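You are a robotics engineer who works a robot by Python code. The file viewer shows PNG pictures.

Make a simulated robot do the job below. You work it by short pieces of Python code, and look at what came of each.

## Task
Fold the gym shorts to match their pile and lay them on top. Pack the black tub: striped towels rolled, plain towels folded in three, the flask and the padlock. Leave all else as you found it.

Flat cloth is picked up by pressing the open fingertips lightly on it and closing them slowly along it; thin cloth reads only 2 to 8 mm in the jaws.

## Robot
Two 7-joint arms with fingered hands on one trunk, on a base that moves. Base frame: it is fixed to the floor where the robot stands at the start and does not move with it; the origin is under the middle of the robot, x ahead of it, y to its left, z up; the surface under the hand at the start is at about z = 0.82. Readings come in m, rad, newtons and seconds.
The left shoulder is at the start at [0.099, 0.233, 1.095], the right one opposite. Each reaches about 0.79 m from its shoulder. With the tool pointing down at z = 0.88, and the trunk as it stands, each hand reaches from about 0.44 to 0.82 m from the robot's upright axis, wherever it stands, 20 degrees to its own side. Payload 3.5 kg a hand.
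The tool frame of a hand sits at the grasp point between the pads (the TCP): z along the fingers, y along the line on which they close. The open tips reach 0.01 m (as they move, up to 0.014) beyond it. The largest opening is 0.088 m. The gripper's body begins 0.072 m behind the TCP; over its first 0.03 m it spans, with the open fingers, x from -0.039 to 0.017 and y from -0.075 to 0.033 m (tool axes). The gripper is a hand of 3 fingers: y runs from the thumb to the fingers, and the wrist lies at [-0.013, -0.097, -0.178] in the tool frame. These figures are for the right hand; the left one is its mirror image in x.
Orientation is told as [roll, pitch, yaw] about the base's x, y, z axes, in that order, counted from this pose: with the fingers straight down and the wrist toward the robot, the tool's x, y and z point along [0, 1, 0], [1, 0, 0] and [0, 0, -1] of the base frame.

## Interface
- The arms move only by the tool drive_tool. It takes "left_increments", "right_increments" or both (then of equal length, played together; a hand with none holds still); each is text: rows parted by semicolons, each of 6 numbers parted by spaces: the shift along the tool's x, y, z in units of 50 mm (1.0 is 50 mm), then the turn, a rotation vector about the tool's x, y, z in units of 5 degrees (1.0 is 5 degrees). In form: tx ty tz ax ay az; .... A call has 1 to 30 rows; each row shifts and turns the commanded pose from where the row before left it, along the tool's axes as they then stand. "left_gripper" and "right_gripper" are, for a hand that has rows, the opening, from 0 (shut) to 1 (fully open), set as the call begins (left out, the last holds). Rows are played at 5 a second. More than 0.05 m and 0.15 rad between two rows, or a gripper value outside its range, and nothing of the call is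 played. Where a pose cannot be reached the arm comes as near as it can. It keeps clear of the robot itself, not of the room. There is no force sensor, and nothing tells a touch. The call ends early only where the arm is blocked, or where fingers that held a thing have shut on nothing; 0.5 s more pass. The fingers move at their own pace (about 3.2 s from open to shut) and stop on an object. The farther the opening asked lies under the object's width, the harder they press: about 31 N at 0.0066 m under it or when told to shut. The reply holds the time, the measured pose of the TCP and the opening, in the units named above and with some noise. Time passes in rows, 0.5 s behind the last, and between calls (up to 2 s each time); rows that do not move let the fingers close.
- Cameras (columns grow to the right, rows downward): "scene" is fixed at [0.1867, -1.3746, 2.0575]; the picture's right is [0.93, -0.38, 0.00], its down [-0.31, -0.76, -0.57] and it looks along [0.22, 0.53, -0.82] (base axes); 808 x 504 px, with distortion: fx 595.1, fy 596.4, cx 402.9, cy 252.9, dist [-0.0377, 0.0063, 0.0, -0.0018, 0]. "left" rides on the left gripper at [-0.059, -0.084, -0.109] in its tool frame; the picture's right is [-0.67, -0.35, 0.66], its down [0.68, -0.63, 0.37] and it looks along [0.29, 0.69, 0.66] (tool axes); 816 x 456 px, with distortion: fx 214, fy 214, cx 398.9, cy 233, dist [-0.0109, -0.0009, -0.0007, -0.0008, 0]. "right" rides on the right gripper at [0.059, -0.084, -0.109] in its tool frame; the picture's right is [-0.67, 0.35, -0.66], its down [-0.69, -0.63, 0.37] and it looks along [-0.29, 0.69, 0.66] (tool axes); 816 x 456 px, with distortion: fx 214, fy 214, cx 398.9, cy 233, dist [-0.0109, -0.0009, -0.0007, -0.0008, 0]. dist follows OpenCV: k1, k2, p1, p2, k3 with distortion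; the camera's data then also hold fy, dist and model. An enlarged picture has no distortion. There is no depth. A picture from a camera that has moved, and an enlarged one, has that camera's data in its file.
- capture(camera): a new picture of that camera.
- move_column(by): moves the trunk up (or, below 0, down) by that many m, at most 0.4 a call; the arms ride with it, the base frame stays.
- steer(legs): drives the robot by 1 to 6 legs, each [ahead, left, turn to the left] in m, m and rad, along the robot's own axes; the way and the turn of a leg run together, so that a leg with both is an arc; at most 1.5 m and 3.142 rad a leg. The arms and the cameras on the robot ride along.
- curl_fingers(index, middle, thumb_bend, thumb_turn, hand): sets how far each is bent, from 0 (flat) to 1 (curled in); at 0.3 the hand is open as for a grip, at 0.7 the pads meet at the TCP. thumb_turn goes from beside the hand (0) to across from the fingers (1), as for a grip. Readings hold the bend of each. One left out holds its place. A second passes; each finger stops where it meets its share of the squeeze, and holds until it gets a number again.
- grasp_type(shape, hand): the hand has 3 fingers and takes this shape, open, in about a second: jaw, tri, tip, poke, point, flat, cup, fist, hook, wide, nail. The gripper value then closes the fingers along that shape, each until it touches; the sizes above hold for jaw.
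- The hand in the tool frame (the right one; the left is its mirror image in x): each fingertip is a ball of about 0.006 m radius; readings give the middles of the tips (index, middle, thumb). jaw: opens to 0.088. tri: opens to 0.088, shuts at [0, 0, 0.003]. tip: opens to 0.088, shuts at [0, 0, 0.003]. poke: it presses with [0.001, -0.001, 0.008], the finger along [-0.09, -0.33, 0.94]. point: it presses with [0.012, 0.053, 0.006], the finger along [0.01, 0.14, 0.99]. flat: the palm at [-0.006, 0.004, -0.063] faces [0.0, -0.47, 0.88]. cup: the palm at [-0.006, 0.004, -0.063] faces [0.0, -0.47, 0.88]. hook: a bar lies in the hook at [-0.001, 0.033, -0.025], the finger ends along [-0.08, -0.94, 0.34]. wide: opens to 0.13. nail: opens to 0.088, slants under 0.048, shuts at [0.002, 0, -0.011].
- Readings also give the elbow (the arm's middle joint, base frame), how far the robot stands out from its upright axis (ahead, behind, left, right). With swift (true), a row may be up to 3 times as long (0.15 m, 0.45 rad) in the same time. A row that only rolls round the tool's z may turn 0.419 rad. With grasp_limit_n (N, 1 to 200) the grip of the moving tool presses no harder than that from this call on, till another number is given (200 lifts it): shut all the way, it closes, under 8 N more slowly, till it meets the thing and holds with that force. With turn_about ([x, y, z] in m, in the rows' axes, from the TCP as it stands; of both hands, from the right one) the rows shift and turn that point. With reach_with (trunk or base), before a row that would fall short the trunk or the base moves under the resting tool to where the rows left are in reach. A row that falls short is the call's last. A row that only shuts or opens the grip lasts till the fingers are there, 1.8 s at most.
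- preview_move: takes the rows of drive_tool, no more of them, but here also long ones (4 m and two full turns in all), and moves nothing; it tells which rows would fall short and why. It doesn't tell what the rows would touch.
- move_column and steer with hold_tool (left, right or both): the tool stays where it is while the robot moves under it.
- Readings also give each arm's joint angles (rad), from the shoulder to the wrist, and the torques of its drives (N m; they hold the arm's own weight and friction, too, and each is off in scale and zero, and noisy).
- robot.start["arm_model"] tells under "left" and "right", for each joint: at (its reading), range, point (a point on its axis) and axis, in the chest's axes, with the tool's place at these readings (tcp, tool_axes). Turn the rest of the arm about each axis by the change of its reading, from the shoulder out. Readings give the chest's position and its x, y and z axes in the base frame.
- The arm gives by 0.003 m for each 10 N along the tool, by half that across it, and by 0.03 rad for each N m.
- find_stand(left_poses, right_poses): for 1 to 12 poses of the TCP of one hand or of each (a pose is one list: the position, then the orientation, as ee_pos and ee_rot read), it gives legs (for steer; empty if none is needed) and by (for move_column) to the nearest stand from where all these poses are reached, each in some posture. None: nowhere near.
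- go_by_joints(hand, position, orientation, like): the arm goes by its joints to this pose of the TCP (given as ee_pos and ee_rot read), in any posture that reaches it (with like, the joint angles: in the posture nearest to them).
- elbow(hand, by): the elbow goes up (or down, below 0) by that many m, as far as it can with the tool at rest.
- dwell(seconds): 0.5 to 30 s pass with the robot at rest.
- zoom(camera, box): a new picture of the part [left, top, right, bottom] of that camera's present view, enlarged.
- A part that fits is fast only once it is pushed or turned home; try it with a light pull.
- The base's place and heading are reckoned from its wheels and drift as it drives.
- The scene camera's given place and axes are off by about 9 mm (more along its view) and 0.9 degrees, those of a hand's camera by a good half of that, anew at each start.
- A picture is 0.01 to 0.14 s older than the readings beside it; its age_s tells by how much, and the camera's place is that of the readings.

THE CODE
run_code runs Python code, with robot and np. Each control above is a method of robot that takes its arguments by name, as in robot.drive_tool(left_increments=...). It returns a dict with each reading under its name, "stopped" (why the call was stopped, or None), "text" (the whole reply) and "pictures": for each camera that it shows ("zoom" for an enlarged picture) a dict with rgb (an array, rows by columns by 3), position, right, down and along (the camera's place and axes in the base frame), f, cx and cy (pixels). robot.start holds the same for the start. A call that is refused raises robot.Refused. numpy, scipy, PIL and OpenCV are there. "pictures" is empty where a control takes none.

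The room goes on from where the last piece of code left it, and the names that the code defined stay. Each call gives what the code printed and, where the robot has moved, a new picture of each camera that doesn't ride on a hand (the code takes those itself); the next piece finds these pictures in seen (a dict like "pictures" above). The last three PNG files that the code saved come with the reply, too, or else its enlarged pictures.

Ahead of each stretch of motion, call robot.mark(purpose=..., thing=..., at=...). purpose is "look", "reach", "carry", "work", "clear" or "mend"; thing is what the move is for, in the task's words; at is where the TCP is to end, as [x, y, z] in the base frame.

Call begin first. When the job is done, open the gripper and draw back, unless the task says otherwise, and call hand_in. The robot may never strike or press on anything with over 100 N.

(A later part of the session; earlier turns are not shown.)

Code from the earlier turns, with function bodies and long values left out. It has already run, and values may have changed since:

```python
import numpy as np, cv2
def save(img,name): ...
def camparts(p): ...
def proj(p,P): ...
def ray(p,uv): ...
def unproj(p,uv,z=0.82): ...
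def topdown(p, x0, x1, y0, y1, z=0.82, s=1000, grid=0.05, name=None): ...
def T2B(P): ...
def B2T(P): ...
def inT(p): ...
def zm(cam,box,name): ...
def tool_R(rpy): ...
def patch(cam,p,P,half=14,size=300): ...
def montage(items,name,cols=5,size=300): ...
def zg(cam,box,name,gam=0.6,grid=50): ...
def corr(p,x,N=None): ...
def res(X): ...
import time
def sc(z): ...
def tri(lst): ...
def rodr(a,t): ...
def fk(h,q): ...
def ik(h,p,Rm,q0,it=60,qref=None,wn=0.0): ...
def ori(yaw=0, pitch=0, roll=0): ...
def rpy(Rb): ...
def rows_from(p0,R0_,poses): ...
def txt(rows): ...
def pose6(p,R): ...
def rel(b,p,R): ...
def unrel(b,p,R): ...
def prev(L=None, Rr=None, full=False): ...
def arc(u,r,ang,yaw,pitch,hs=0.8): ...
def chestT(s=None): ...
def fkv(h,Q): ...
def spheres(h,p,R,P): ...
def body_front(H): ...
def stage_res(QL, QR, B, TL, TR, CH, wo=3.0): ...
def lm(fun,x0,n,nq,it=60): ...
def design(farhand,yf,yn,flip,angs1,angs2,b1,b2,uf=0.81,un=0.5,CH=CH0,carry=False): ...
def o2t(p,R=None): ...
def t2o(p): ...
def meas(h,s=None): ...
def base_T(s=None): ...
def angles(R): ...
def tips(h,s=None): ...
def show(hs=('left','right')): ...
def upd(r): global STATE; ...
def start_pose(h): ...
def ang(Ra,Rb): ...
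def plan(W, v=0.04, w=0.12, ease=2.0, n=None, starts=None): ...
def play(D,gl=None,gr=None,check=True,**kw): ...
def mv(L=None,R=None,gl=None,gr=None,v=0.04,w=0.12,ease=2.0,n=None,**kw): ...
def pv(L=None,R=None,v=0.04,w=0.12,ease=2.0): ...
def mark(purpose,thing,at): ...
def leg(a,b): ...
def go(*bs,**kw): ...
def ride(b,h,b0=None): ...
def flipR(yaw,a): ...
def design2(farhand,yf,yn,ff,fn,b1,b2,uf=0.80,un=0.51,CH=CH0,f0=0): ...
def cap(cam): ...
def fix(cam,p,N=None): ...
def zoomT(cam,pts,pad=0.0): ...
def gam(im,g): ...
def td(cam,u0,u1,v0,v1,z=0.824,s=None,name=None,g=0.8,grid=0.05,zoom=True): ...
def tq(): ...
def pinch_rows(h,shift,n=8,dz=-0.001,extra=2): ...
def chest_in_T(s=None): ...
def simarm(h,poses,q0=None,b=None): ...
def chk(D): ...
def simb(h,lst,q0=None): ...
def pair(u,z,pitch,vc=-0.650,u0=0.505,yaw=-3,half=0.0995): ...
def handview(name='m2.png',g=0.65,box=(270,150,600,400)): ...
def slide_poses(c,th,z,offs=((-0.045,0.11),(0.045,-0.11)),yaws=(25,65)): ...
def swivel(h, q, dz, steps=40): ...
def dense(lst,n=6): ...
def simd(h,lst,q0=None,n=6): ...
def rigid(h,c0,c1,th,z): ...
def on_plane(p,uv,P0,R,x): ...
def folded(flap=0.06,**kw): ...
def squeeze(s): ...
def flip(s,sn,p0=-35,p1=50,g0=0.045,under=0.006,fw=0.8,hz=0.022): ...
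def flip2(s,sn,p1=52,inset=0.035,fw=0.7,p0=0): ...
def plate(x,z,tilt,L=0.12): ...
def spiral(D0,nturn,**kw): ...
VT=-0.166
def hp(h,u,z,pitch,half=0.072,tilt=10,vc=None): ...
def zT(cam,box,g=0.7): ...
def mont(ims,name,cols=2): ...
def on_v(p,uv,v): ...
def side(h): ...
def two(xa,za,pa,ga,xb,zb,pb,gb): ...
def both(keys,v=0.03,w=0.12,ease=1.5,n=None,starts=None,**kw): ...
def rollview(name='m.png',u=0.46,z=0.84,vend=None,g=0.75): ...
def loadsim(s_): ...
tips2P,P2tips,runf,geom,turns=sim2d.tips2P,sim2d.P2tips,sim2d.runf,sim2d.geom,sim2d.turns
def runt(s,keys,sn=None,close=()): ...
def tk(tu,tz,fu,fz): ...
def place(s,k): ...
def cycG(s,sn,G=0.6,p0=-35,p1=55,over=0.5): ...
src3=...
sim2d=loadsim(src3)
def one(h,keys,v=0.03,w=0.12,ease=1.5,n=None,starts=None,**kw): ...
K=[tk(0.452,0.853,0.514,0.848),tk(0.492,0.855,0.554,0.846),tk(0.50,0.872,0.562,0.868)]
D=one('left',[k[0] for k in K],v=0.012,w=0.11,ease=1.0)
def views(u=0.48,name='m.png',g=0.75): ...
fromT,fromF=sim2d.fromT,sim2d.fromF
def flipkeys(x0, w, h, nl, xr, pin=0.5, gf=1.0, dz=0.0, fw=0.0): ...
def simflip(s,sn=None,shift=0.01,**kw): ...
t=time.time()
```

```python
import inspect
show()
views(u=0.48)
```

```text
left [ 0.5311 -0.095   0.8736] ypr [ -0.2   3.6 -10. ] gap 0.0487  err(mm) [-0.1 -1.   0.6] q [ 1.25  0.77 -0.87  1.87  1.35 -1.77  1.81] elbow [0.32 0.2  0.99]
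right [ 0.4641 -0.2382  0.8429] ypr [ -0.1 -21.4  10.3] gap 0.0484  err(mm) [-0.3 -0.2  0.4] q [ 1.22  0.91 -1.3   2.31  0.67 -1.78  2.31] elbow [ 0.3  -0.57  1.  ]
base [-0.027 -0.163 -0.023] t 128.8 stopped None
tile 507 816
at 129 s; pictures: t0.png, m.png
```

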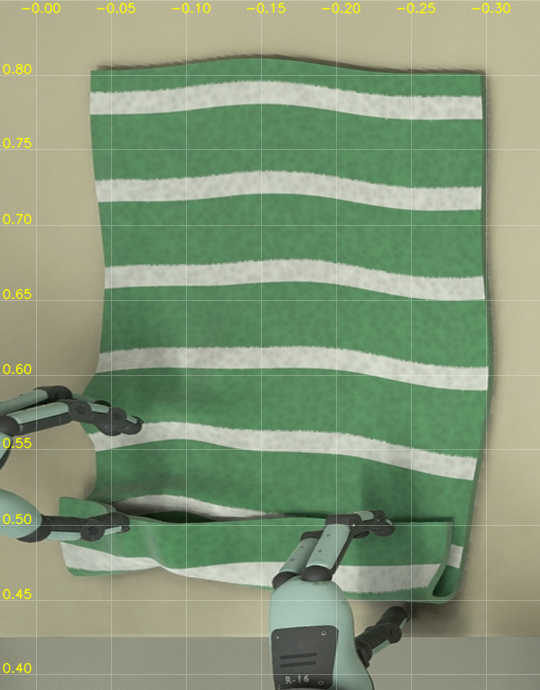

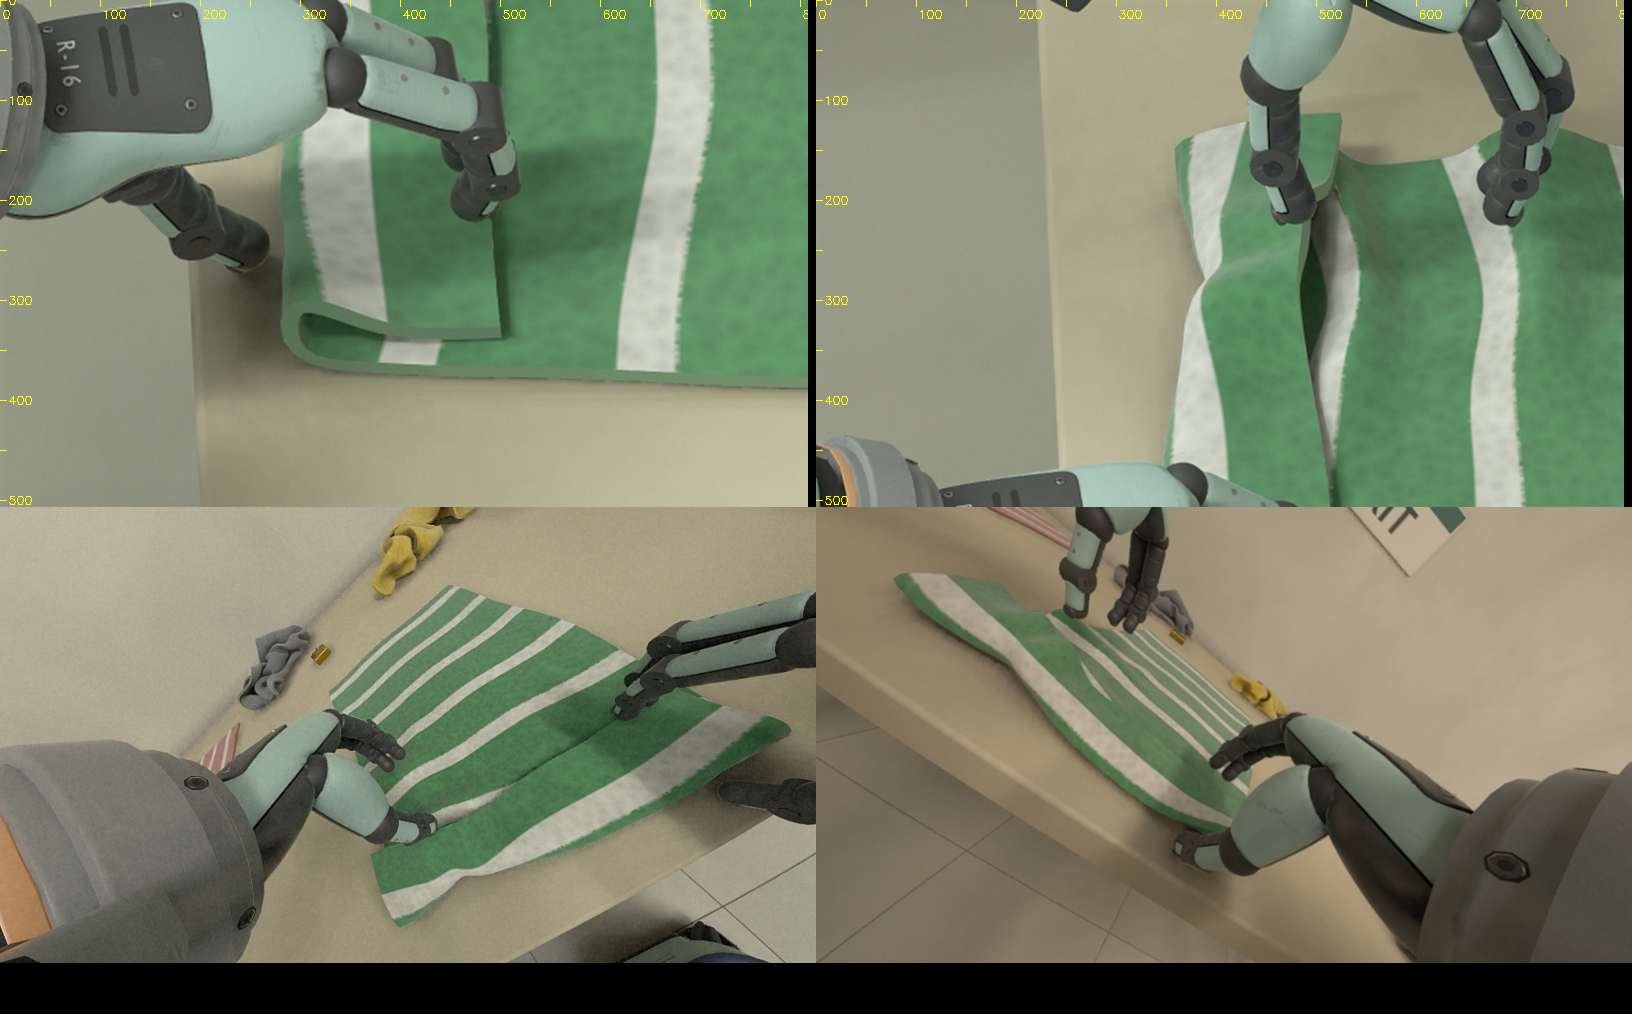

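```python
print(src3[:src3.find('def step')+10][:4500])
import time,copy
q0=[1.0,0.7,0.2,-0.38,1.35,0.5,1.0,1.45,0.05,1.5,1.1,1.85,0.85]
t0=time.time()
s=sim2d.folded(0.058)
print(geom(s),turns(s))
sn=[]
for i in range(3):
    sim2d.cycle(s,q0,sn); print(np.round(geom(s),3),round(turns(s),2),time.time()-t0)
save(sim2d.draw(sn,cols=7,S=1400,w=0.18,h=0.11),'m.png')
```

```text
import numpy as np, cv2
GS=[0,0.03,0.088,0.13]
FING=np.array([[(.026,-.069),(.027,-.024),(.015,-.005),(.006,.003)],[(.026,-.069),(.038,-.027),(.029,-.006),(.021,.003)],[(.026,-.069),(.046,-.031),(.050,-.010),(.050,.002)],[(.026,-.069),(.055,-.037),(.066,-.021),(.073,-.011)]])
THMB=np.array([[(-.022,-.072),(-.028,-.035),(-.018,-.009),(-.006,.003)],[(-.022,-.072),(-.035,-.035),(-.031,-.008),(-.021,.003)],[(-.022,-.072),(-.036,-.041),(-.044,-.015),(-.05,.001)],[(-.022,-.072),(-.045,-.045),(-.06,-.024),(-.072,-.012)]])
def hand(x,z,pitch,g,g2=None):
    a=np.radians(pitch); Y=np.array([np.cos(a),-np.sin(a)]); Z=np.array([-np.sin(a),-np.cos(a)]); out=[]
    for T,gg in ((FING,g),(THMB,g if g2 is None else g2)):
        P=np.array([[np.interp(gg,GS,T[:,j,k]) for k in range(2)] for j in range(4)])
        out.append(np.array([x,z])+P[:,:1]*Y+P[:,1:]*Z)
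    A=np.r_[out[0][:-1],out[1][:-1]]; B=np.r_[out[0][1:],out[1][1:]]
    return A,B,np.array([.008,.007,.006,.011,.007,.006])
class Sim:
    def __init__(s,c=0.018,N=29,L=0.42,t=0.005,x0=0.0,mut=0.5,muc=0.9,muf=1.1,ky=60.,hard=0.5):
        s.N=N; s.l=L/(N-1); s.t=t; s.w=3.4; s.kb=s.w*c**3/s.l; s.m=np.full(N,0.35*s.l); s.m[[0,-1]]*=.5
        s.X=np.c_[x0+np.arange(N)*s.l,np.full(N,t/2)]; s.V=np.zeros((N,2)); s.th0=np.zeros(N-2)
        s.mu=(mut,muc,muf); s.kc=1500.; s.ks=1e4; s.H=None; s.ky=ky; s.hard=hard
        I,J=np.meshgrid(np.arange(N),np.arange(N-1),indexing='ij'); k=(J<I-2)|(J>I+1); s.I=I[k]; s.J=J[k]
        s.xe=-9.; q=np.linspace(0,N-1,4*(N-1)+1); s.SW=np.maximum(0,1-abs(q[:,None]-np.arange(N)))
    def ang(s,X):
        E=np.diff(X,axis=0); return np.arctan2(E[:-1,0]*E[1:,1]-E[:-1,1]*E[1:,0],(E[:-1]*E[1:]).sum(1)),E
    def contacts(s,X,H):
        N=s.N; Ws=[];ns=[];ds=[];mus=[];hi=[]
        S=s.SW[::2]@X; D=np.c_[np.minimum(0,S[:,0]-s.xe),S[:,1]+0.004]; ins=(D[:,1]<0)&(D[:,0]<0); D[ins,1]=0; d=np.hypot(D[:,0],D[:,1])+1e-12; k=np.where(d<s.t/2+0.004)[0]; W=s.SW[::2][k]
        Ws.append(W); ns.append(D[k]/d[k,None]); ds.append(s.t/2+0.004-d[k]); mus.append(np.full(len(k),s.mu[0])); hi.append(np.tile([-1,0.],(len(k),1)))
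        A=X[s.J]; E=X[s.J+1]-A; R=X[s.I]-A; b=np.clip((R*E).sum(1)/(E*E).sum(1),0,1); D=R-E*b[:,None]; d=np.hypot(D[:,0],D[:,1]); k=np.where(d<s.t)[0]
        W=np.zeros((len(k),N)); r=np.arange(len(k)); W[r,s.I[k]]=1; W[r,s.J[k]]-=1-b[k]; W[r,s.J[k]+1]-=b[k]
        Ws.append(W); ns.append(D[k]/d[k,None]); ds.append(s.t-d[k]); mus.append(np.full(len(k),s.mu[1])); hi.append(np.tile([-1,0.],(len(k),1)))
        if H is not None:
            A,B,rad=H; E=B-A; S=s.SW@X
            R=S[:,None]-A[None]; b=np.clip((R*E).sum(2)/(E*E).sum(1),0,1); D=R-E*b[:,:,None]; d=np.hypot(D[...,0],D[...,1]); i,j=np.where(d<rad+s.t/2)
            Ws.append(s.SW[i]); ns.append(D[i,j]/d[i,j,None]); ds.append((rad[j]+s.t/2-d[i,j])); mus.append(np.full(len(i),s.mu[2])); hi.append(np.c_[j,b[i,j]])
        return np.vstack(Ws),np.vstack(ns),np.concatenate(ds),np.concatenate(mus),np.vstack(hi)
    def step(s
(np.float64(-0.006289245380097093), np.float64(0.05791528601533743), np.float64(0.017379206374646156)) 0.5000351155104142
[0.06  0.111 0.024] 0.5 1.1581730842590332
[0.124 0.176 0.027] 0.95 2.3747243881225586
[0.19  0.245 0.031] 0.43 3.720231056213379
at 129 s; pictures: m.png
```

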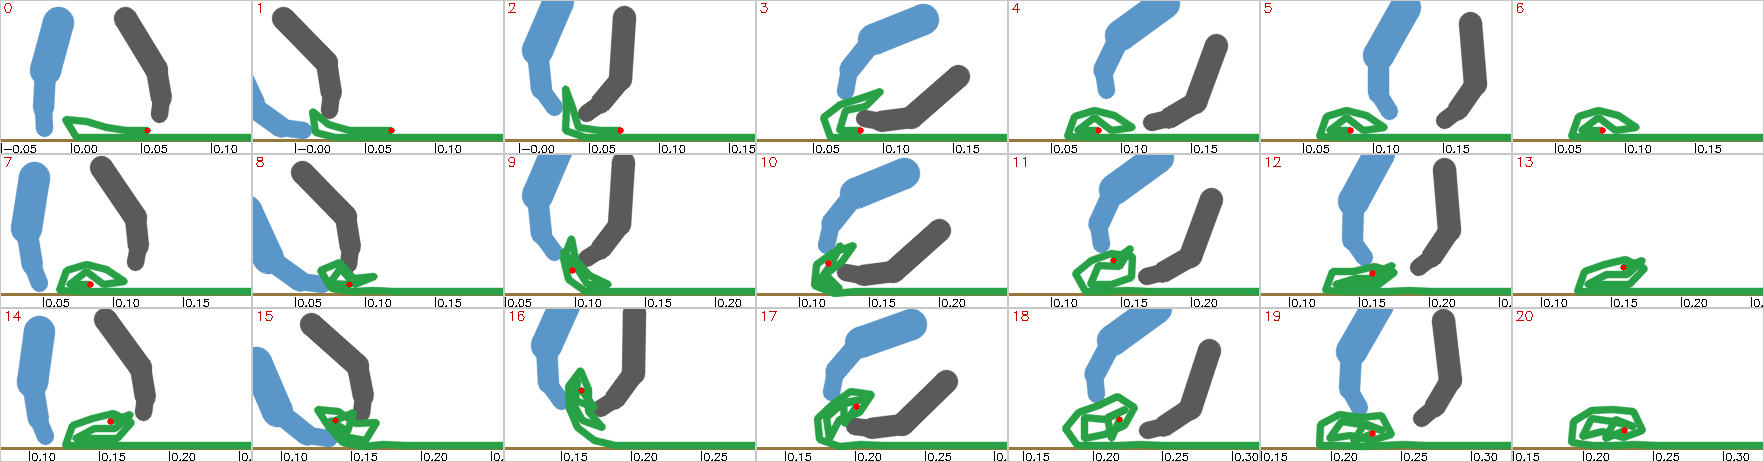

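```python
import os
print(os.cpu_count())
XE=0.424
def edgekeys(x0,w,h,nl,pin=0.62,t=0.0046,lift=1.0,fw=0.0,rear=0.445):
    # returns list of (thumb_u,thumb_z,finger_u,finger_z), heights above table
    xf=x0+pin*w; zf=t*nl+0.006; g=t*nl*0.8; L=g+0.012
    Ka=(x0-0.016,0.012,xf+0.002,h+0.012)
    Kb=(x0-0.016,0.0085,xf,zf)
    xfe=XE+0.008
    Kc=(XE-0.012-0.02,0.006,min(xf,XE-0.012-0.02+(xf-x0+0.016)),zf)
    Kd=(xfe-0.036,zf-0.036,xfe,zf)
    Kd2=(XE-0.010,zf-0.030-0.002*nl,xfe,zf)
    K1=sim2d.fromF(xfe,zf,-46,g)
    leg=(1-pin)*w+0.012; hw=L/2
    xc=rear+hw
    K2a=sim2d.fromT(xc-0.6*leg-hw,0.002+leg*0.85*lift,-12,g); K2=sim2d.fromT(xc+0.15*leg-hw,0.012+leg*lift,22,g)
    K3=sim2d.fromF(rear+leg+0.012+fw,0.0138,55,g)
    K4=sim2d.fromF(rear+w+0.030+fw,0.0138,52,g+0.008)
    return [Ka,Kb,Kc,Kd,K1,K2a,K2,K3,K4]
def simedge(s,sn=None,nl=None,**kw):
    x0,x1,h=geom(s); w=x1-x0; K=edgekeys(x0,w,h,nl,**kw)
    P=tips2P(*K[0]); s.P=P+[0,0.05,0,0]; s.H=None; sim2d.runf(s,[(0.4,*P)]); sim2d.runt(s,K[1:3]); sim2d.runt(s,K[3:],sn)
    P=s.P.copy(); sim2d.runf(s,[(0.5,P[0]+0.005,P[1]+0.05,P[2],P[3]),(0.8,P[0]+0.005,P[1]+0.06,P[2],P[3])])
    if sn is not None: sn.append((s.X.copy(),None))
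    return np.round([geom(s)[0],geom(s)[1]-geom(s)[0],geom(s)[2],turns(s)],3)
s=sim2d.folded(0.052,N=43,c=0.02); s.X[:,0]+=0.449-geom(s)[0]; s.xe=XE+0.004
print(np.round(geom(s),3)); sn=[]; t0=time.time()
for nl in (2,3,4,5):
    print(simedge(s,sn,nl),time.time()-t0)
save(sim2d.draw(sn,cols=7,S=1500,w=0.17,h=0.11),'m.png')
```

```text
2
[0.449 0.506 0.019]
[0.427 0.034 0.018 0.555] 1.2953739166259766
[0.427 0.034 0.018 0.556] 2.4508235454559326
[0.428 0.034 0.018 0.556] 3.5569231510162354
[0.428 0.034 0.018 0.556] 4.5920422077178955
at 129 s; pictures: m.png
```

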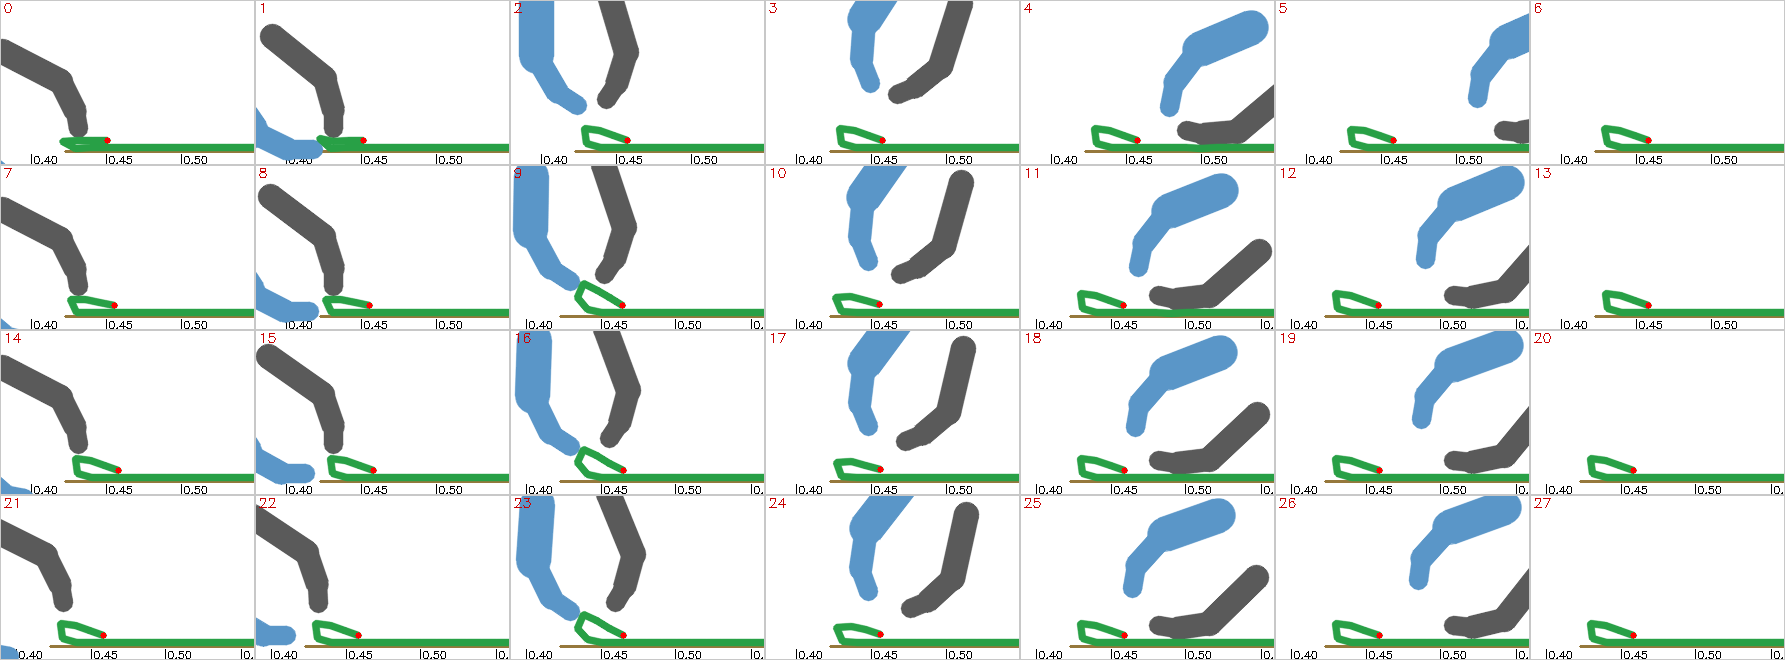

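```python
s=sim2d.folded(0.052,N=43,c=0.02); s.X[:,0]+=0.449-geom(s)[0]; s.xe=XE+0.004; s.kc=3000.
print(np.round(geom(s),3)); sn=[]; t0=time.time()
for nl in (2,3,4,5):
    print(simedge(s,sn,nl,t=0.0039),time.time()-t0)
save(sim2d.draw(sn,cols=7,S=1500,w=0.17,h=0.11),'m.png')
```

```text
[0.449 0.506 0.019]
[0.498 0.048 0.1   0.818] 2.1061229705810547
[0.458 0.077 0.027 1.004] 4.93408989906311
[0.498 0.079 0.023 1.009] 6.487456560134888
[0.554 0.083 0.024 1.01 ] 7.815299034118652
at 129 s; pictures: m.png
```

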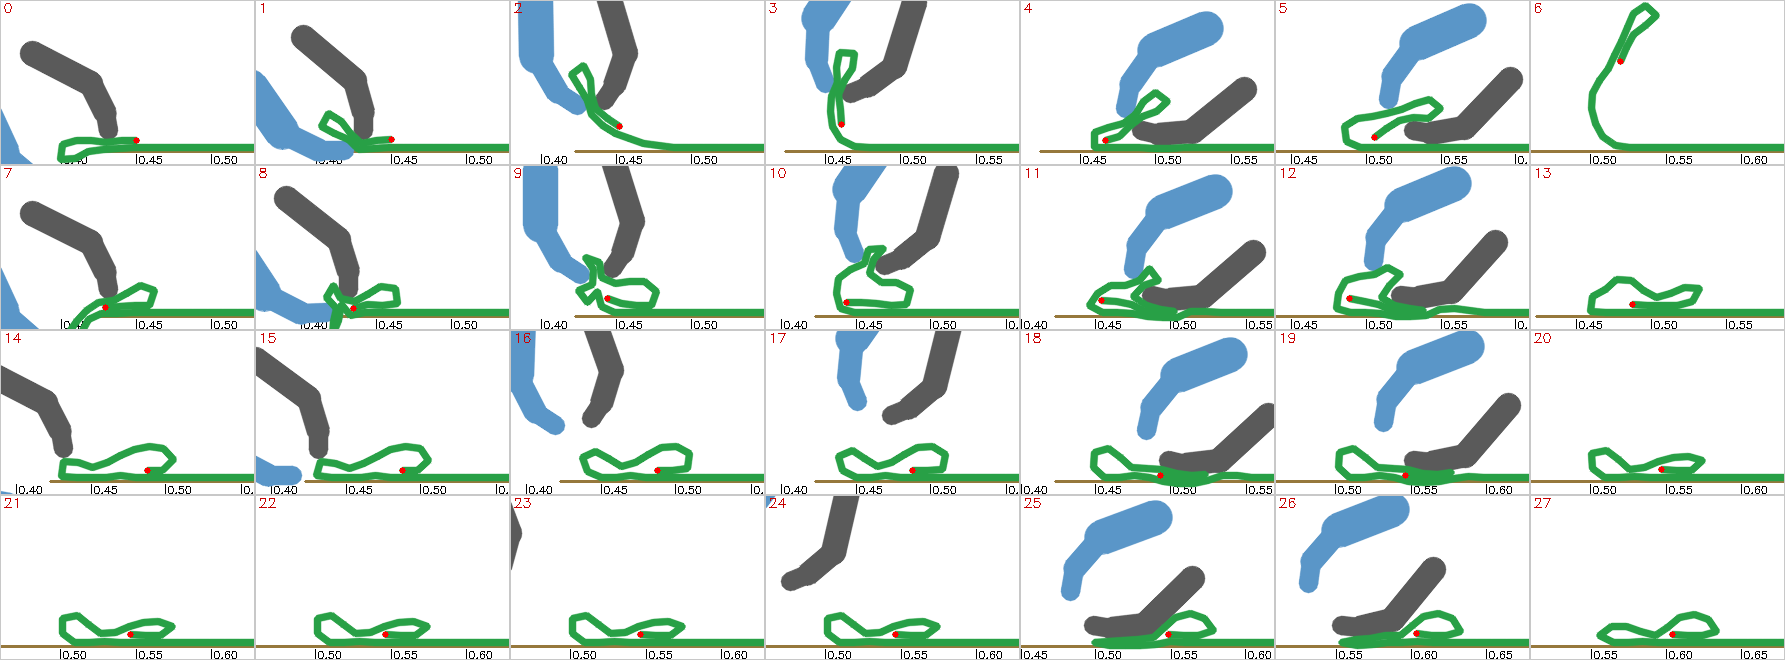

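```python
def edgekeys(x0,w,h,nl,pin=0.58,t=0.0039,tg=0.0034,lift=1.0,fw=0.0,rear=0.445,ex=0.010):
    xf=x0+pin*w; zf=t*nl+0.006; g=tg*nl; L=g+0.012
    Ka=(x0-0.016,0.012,xf+0.002,h+0.012)
    Kb=(x0-0.016,0.0085,xf,zf)
    xfe=XE+0.008
    Kc=(XE-0.012-0.012,0.006,min(xf,XE-0.012-0.012+(xf-x0+0.016)),zf)
    Kd=(xfe-0.038,zf-0.036,xfe,zf)
    K1=sim2d.fromF(xfe,zf,-46,g) ; a=np.radians(46); K1=(xfe-L*np.cos(a),zf-L*np.sin(a),xfe,zf)
    leg=(1-pin)*w+ex; hw=L/2
    xc=rear+hw
    K2a=sim2d.fromT(xc-0.6*leg-hw,0.002+leg*0.85*lift,-12,g); K2=sim2d.fromT(xc+0.15*leg-hw,0.012+leg*lift,22,g)
    K3=sim2d.fromF(rear+leg+0.012+fw+0.002*nl,0.0138,55,g)
    zt=0.0043*(nl+1)+0.006
    K4=(K3[0]+0.001,zt,K3[2]+0.016,0.0138)
    K5=(K3[0]+0.001,zt,K3[2]+pin*w+0.012,0.0145)
    return [Ka,Kb,Kc,Kd,K1,K2a,K2,K3,K4,K5]
def simedge(s,sn=None,nl=None,**kw):
    x0,x1,h=geom(s); w=x1-x0; K=edgekeys(x0,w,h,nl,**kw)
    P=tips2P(*K[0]); s.P=P+[0,0.05,0,0]; s.H=None; sim2d.runf(s,[(0.4,*P)]); sim2d.runt(s,K[1:3]); sim2d.runt(s,K[3:],sn)
    P=s.P.copy(); sim2d.runf(s,[(0.5,P[0]+0.005,P[1]+0.05,P[2],P[3]),(0.8,P[0]+0.005,P[1]+0.06,P[2],P[3])])
    if sn is not None: sn.append((s.X.copy(),None))
    return np.round([geom(s)[0],geom(s)[1]-geom(s)[0],geom(s)[2],turns(s)],3)
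def s0(flap=0.052,c=0.02,N=43,**kw):
    s=sim2d.folded(flap,N=N,c=c,**kw); s.X[:,0]+=0.449-geom(s)[0]; s.xe=XE+0.004; s.kc=3000.; return s
s=s0(); sn=[]; t0=time.time()
for nl in (2,3,4,5,6):
    print(simedge(s,sn,nl),time.time()-t0)
save(sim2d.draw(sn,cols=8,S=1500,w=0.16,h=0.10),'m.png')
```

```text
[0.456 0.062 0.023 1.039] 2.1081159114837646
[0.46  0.069 0.026 1.523] 4.363379716873169
[0.462 0.073 0.031 2.007] 6.682685852050781
[0.455 0.065 0.048 2.419] 9.165167570114136
[0.461 0.071 0.043 2.961] 11.432203769683838
at 129 s; pictures: m.png
```

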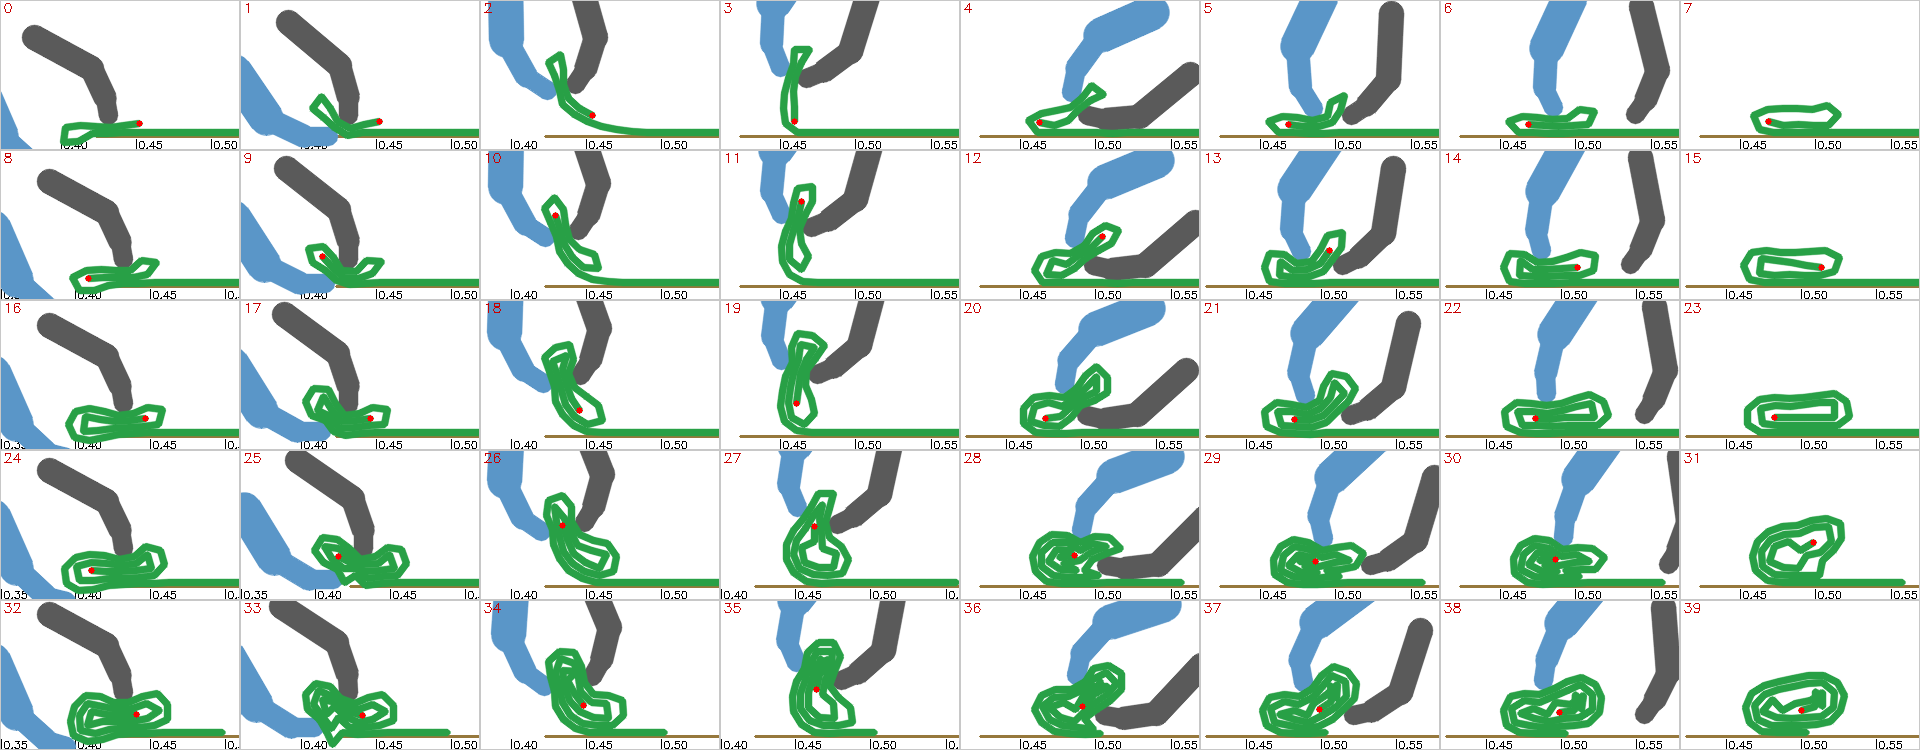

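```python
def kF(fu,fz,p,g): return tk(*sim2d.fromF(fu,fz,p,g))[0]
def kT(tu,tz,p,g):
    a=np.radians(p); L=g+0.012; return tk(tu,tz,tu+L*np.cos(a),tz-L*np.sin(a))[0]
def two(KL,KR,**kw):
    hk={k:kw.pop(k) for k in ('half','tilt','vc') if k in kw}
    return plan({'left':[hp('left',*k,**hk) for k in KL],'right':[hp('right',*k,**hk) for k in KR]},**kw)
def cat(*Ds): return {h:sum((D[h] for D in Ds),[]) for h in Ds[0]}
def ends(D): return {h:D[h][-1] for h in D}
g=0.048
KL=[kF(0.512,0.866,-8,g),kF(0.500,0.848,-12,g),kF(0.499,0.8345,-5,g)]
KR=[kF(0.484,0.850,-18,g),kF(0.479,0.845,-13,g),kF(0.478,0.8345,-5,g)]
D1=two(KL,KR,v=[0.018,0.012,0.007],w=0.1,ease=1.2)
KL=[kF(0.468,0.8345,-5,g),kF(0.448,0.8345,-18,g),kF(0.430,0.8345,-42,g)]
KR=[kF(0.462,0.8345,-5,g),kF(0.447,0.8345,-18,g),kF(0.430,0.8345,-42,g)]
D2=two(KL,KR,v=0.012,w=0.11,ease=1.2,starts=ends(D1))
D=cat(D1,D2); chk(D)
for h in D: print(h,np.round([ (p+R@np.array([0,-0.030,0.003]))[[0,2]] for p,R in D[h]],3).tolist())
```

```text
left n 18 ikerr 0.000 low elbow [0.24 0.24 0.9 ] low wrist [ 0.22 -0.05  0.88] low cam [ 0.26 -0.13  0.85] end q [ 0.86  0.77 -1.42  2.35 -0.05 -1.94  2.31] end elbow [0.24 0.24 0.9 ]
right n 18 ikerr 0.000 low elbow [ 0.28 -0.56  0.93] low wrist [ 0.22 -0.28  0.88] low cam [ 0.26 -0.2   0.85] end q [ 1.04  0.81 -1.59  2.36  0.08 -2.08  2.54] end elbow [ 0.28 -0.56  0.93]
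every row is in reach
left [[0.492, 0.871], [0.473, 0.867], [0.459, 0.862], [0.45, 0.855], [0.444, 0.845], [0.441, 0.835], [0.44, 0.831], [0.439, 0.829], [0.434, 0.829], [0.422, 0.829], [0.411, 0.829], [0.401, 0.826], [0.393, 0.819], [0.389, 0.813], [0.386, 0.807], [0.384, 0.802], [0.385, 0.796], [0.385, 0.794]]
right [[0.436, 0.829], [0.432, 0.83], [0.429, 0.831], [0.426, 0.832], [0.423, 0.832], [0.42, 0.832], [0.419, 0.83], [0.418, 0.829], [0.416, 0.829], [0.41, 0.829], [0.404, 0.829], [0.398, 0.826], [0.392, 0.819], [0.388, 0.813], [0.386, 0.807], [0.385, 0.802], [0.385, 0.796], [0.385, 0.794]]
at 129 s; pictures: scene
```

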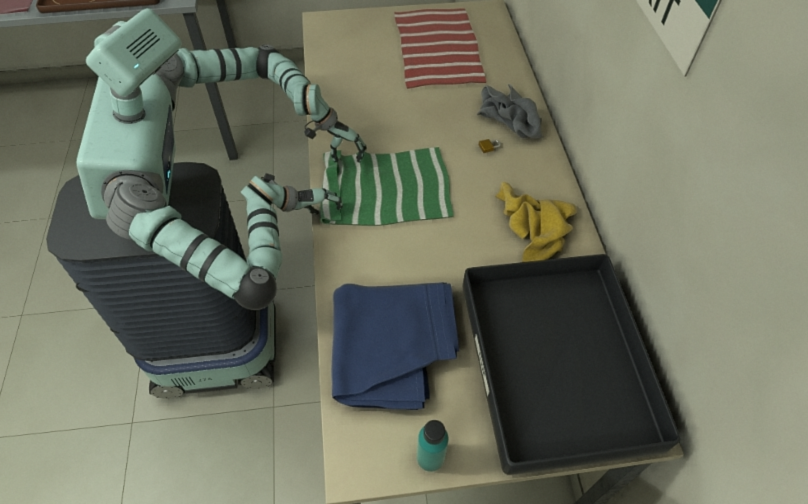

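```python
mark('work','green striped towel',[0.408,VT,0.816])
play(D); show(); print(tips('left').round(4),tips('right').round(4)); views(u=0.44)
```

```text
left [ 0.4049 -0.0949  0.8174] ypr [ -0.1 -42.1 -10. ] gap 0.0487  err(mm) [-0.8 -0.9  0.7] q [ 0.86  0.77 -1.42  2.36 -0.05 -1.95  2.31] elbow [0.24 0.23 0.9 ]
right [ 0.4054 -0.2377  0.8173] ypr [  0.1 -41.9   9.8] gap 0.0484  err(mm) [-0.3  0.3  0.6] q [ 1.04  0.8  -1.6   2.36  0.1  -2.1   2.55] elbow [ 0.28 -0.56  0.93]
base [-0.027 -0.163 -0.023] t 133.0 stopped None
[[ 0.4294 -0.102   0.837 ]
 [ 0.4297 -0.0862  0.8338]
 [ 0.3839 -0.0949  0.7949]] [[ 0.4292 -0.2318  0.8356]
 [ 0.4311 -0.2464  0.834 ]
 [ 0.3825 -0.2371  0.7943]]
tile 507 816
at 133 s; pictures: scene, t0.png, m.png
```

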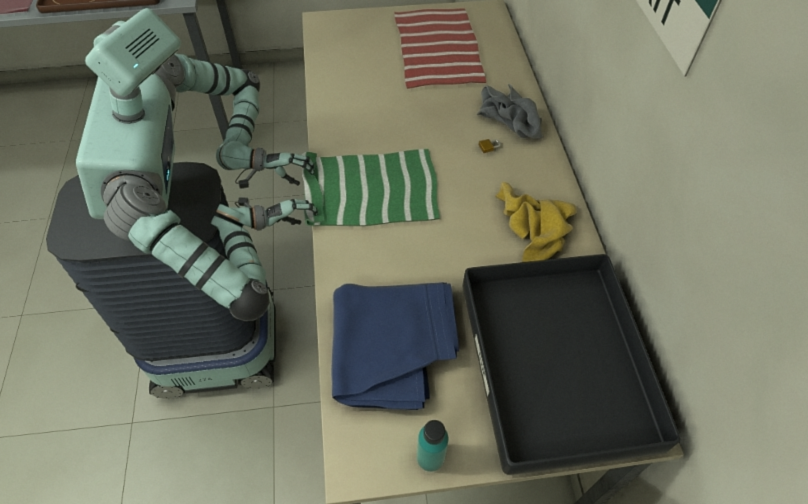

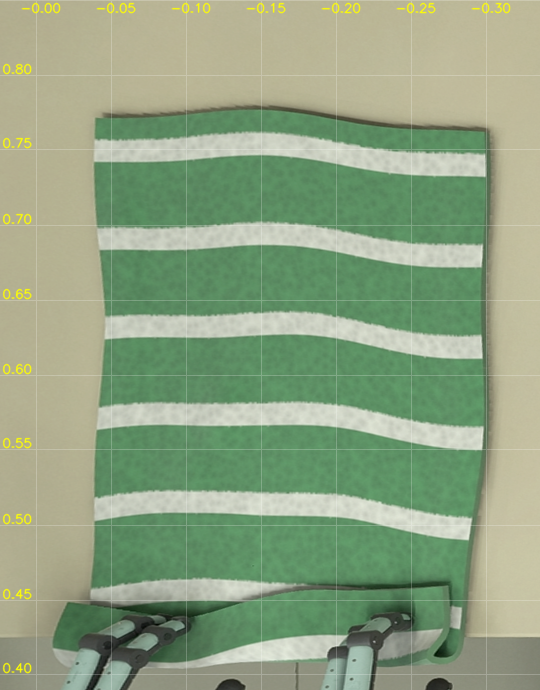

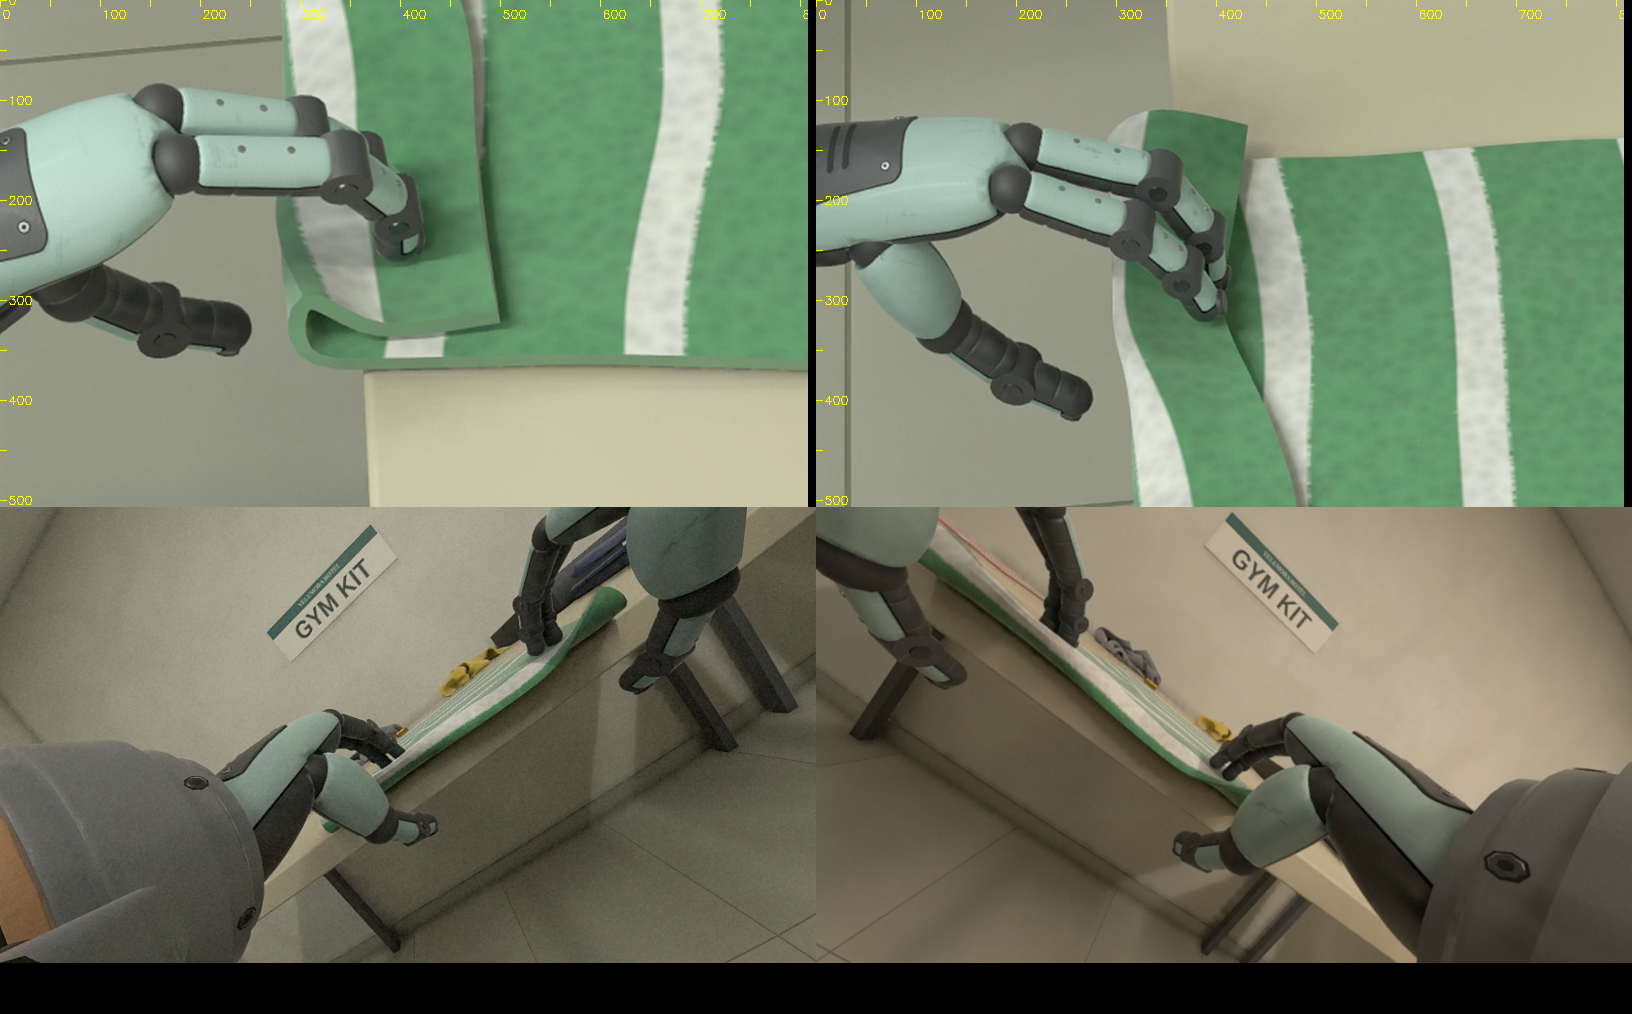

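```python
def rowsF(seq,**hk):
    # seq: {hand:[(finger_u,finger_z,pitch,gap)...]} one entry a row
    return {h:[hp(h,*kF(*e),**hk) for e in seq[h]] for h in seq}
gs=np.maximum(0.004,0.048-0.0055*np.arange(1,10))
ps=[-47,-51,-51,-51,-51,-51,-50,-48,-46]; fu=np.linspace(0.430,0.425,9); fz=[0.8345]*6+[0.835,0.836,0.837]
seq=list(zip(fu,fz,ps,gs)); D=rowsF({'left':seq,'right':seq}); chk(D)
print([np.round(sim2d.fromF(*e)[:2],4).tolist() for e in seq])
```

```text
left n 9 ikerr 0.000 low elbow [0.24 0.23 0.89] low wrist [ 0.22 -0.05  0.85] low cam [ 0.27 -0.13  0.83] end q [ 0.89  0.78 -1.41  2.34 -0.09 -1.93  2.31] end elbow [0.25 0.24 0.9 ]
right n 9 ikerr 0.000 low elbow [ 0.28 -0.55  0.93] low wrist [ 0.22 -0.28  0.85] low cam [ 0.27 -0.2   0.83] end q [ 1.08  0.81 -1.6   2.35  0.05 -2.09  2.55] end elbow [ 0.28 -0.56  0.94]
every row is in reach
[[0.3928, 0.7946], [0.3985, 0.7964], [0.4014, 0.8007], [0.4042, 0.805], [0.407, 0.8092], [0.4099, 0.8135], [0.4124, 0.8185], [0.4149, 0.8241], [0.4139, 0.8255]]
at 133 s; pictures: scene
```

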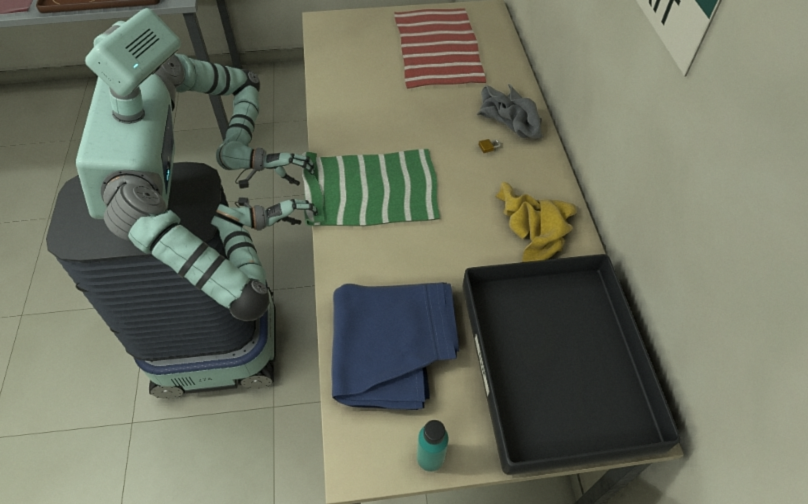

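```python
play(D,gl=0,gr=0,grasp_limit_n=10); show(); print(tips('left').round(4),tips('right').round(4)); views(u=0.43)
```

```text
left [ 0.4167 -0.0944  0.8343] ypr [ -0.  -46.2 -10.1] gap 0.0  err(mm) [-0.5 -0.4  1. ] q [ 0.89  0.78 -1.42  2.35 -0.1  -1.94  2.31] elbow [0.25 0.24 0.9 ]
right [ 0.417  -0.2382  0.8349] ypr [ -0.1 -46.3  10.1] gap 0.0  err(mm) [-0.2 -0.2  1.6] q [ 1.07  0.81 -1.6   2.35  0.05 -2.11  2.55] elbow [ 0.28 -0.56  0.94]
base [-0.027 -0.163 -0.023] t 135.2 stopped None
[[ 0.4227 -0.1009  0.836 ]
 [ 0.4241 -0.0849  0.8326]
 [ 0.4102 -0.0947  0.8219]] [[ 0.4219 -0.2312  0.8356]
 [ 0.425  -0.2472  0.8339]
 [ 0.4097 -0.2374  0.822 ]]
tile 507 816
at 136 s; pictures: scene, t0.png, m.png
```

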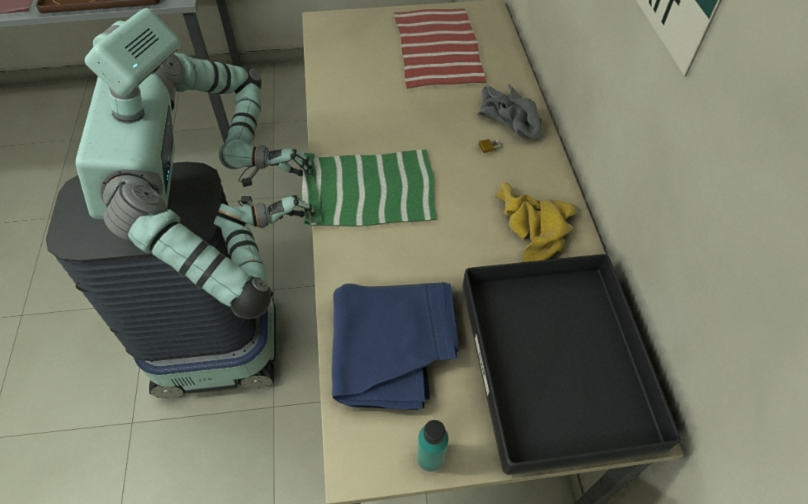

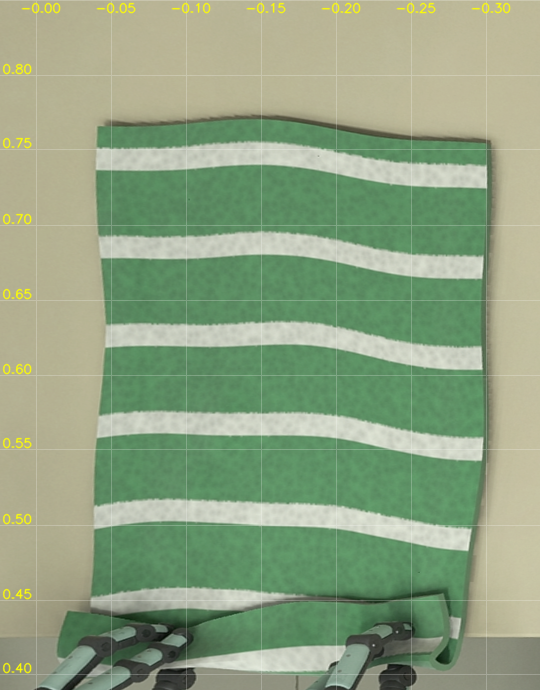

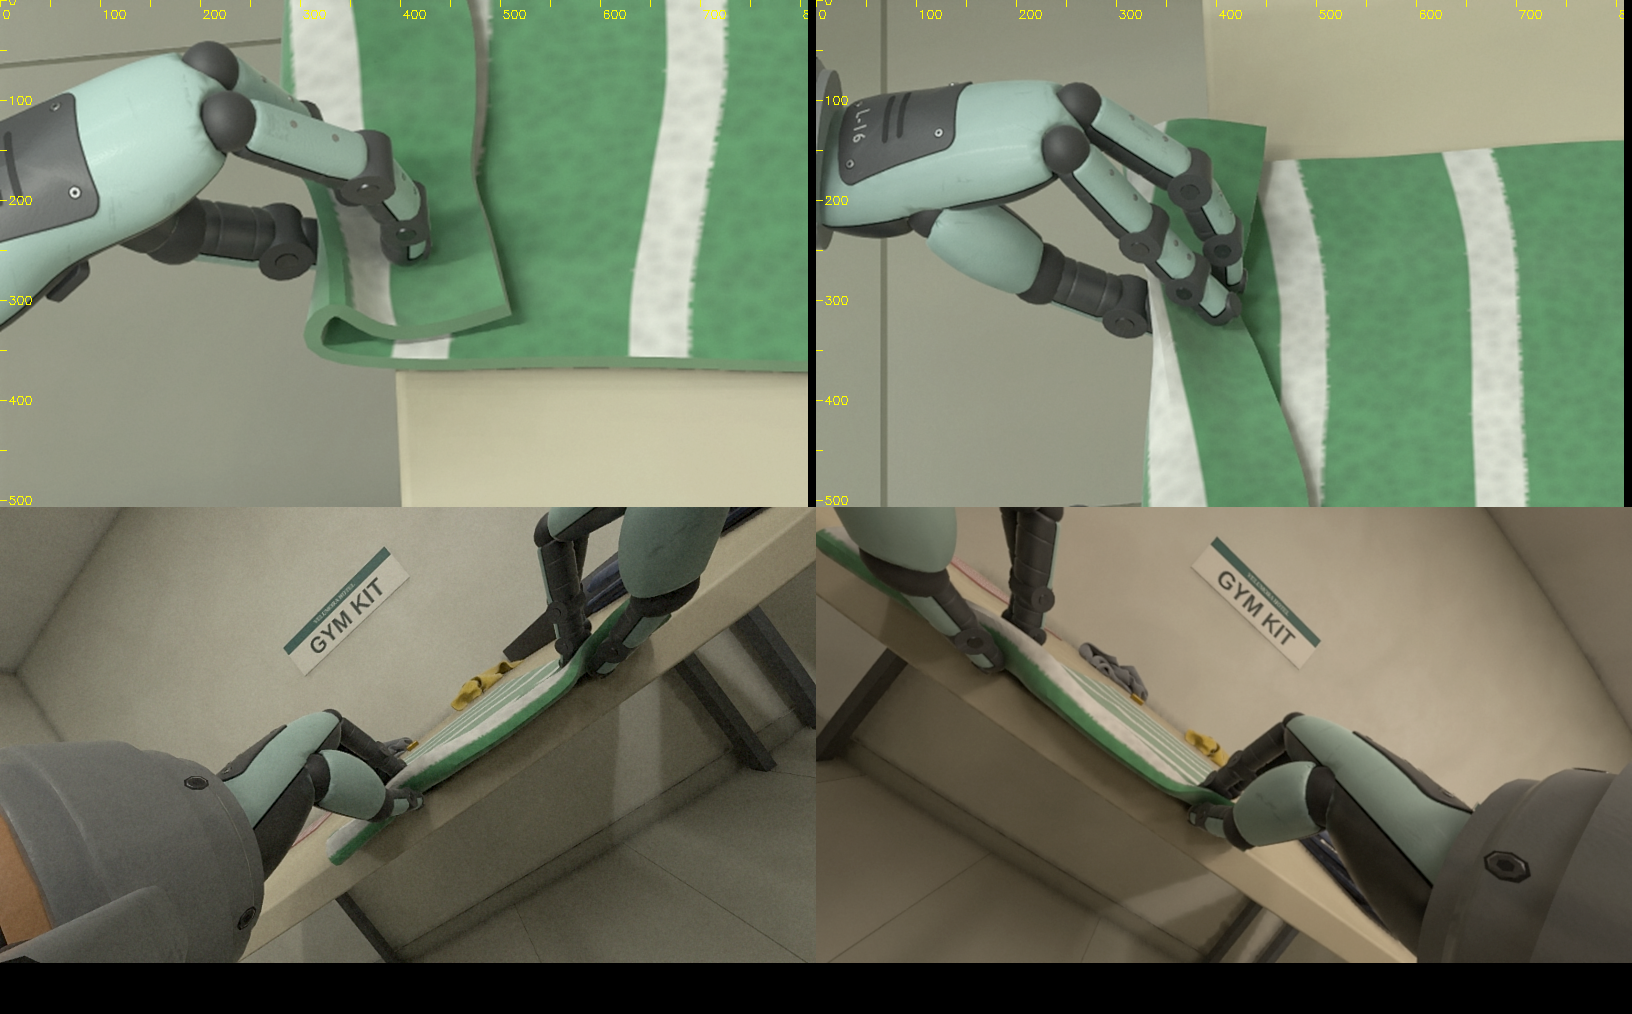

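```python
def kC(cu,cz,p):
    a=np.radians(p); return (cu+0.003*np.sin(a),cz+0.003*np.cos(a),p)
K=[kC(0.423,0.850,-16),kC(0.449,0.862,20),kF(0.489,0.8345,55,0.0065)]
VS=[VT,VT-0.003,VT-0.007]
D=plan({h:[hp(h,*k,vc=v) for k,v in zip(K,VS)] for h in ('left','right')},v=0.02,w=0.14,ease=1.5); chk(D)
mark('work','green striped towel',[K[-1][0],VT,K[-1][1]])
play(D); VT=VS[-1]; show(); print(tips('left').round(4),tips('right').round(4)); views(u=0.47)
```

```text
left n 15 ikerr 0.000 low elbow [0.25 0.24 0.91] low wrist [ 0.23 -0.05  0.89] low cam [ 0.28 -0.13  0.86] end q [ 1.39  0.53 -0.9   1.15  2.29 -2.24  1.78] end elbow [0.35 0.13 1.  ]
right n 15 ikerr 0.000 low elbow [ 0.28 -0.56  0.95] low wrist [ 0.23 -0.28  0.89] low cam [ 0.28 -0.2   0.86] end q [ 1.53  0.67 -1.22  1.19  2.41 -1.95  1.58] end elbow [ 0.36 -0.48  1.05]
every row is in reach
left [ 0.4856 -0.1019  0.8447] ypr [  0.1  54.9 -10. ] gap 0.0  err(mm) [-0.5 -0.9  0.9] q [ 1.4   0.56 -0.92  1.2   2.31 -2.22  1.79] elbow [0.35 0.13 1.01]
right [ 0.4854 -0.2444  0.8446] ypr [ 0.5 55.  10.3] gap 0.0  err(mm) [-0.8  0.6  0.8] q [ 1.52  0.68 -1.2   1.23  2.4  -1.96  1.61] elbow [ 0.36 -0.48  1.05]
base [-0.027 -0.163 -0.023] t 139.4 stopped None
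[[ 0.4848 -0.105   0.8417]
 [ 0.4823 -0.0937  0.8398]
 [ 0.4751 -0.1013  0.8538]] [[ 0.4836 -0.2422  0.8423]
 [ 0.4826 -0.2523  0.8399]
 [ 0.4732 -0.2461  0.8541]]
tile 507 816
at 139 s; pictures: scene, t0.png, m.png
```

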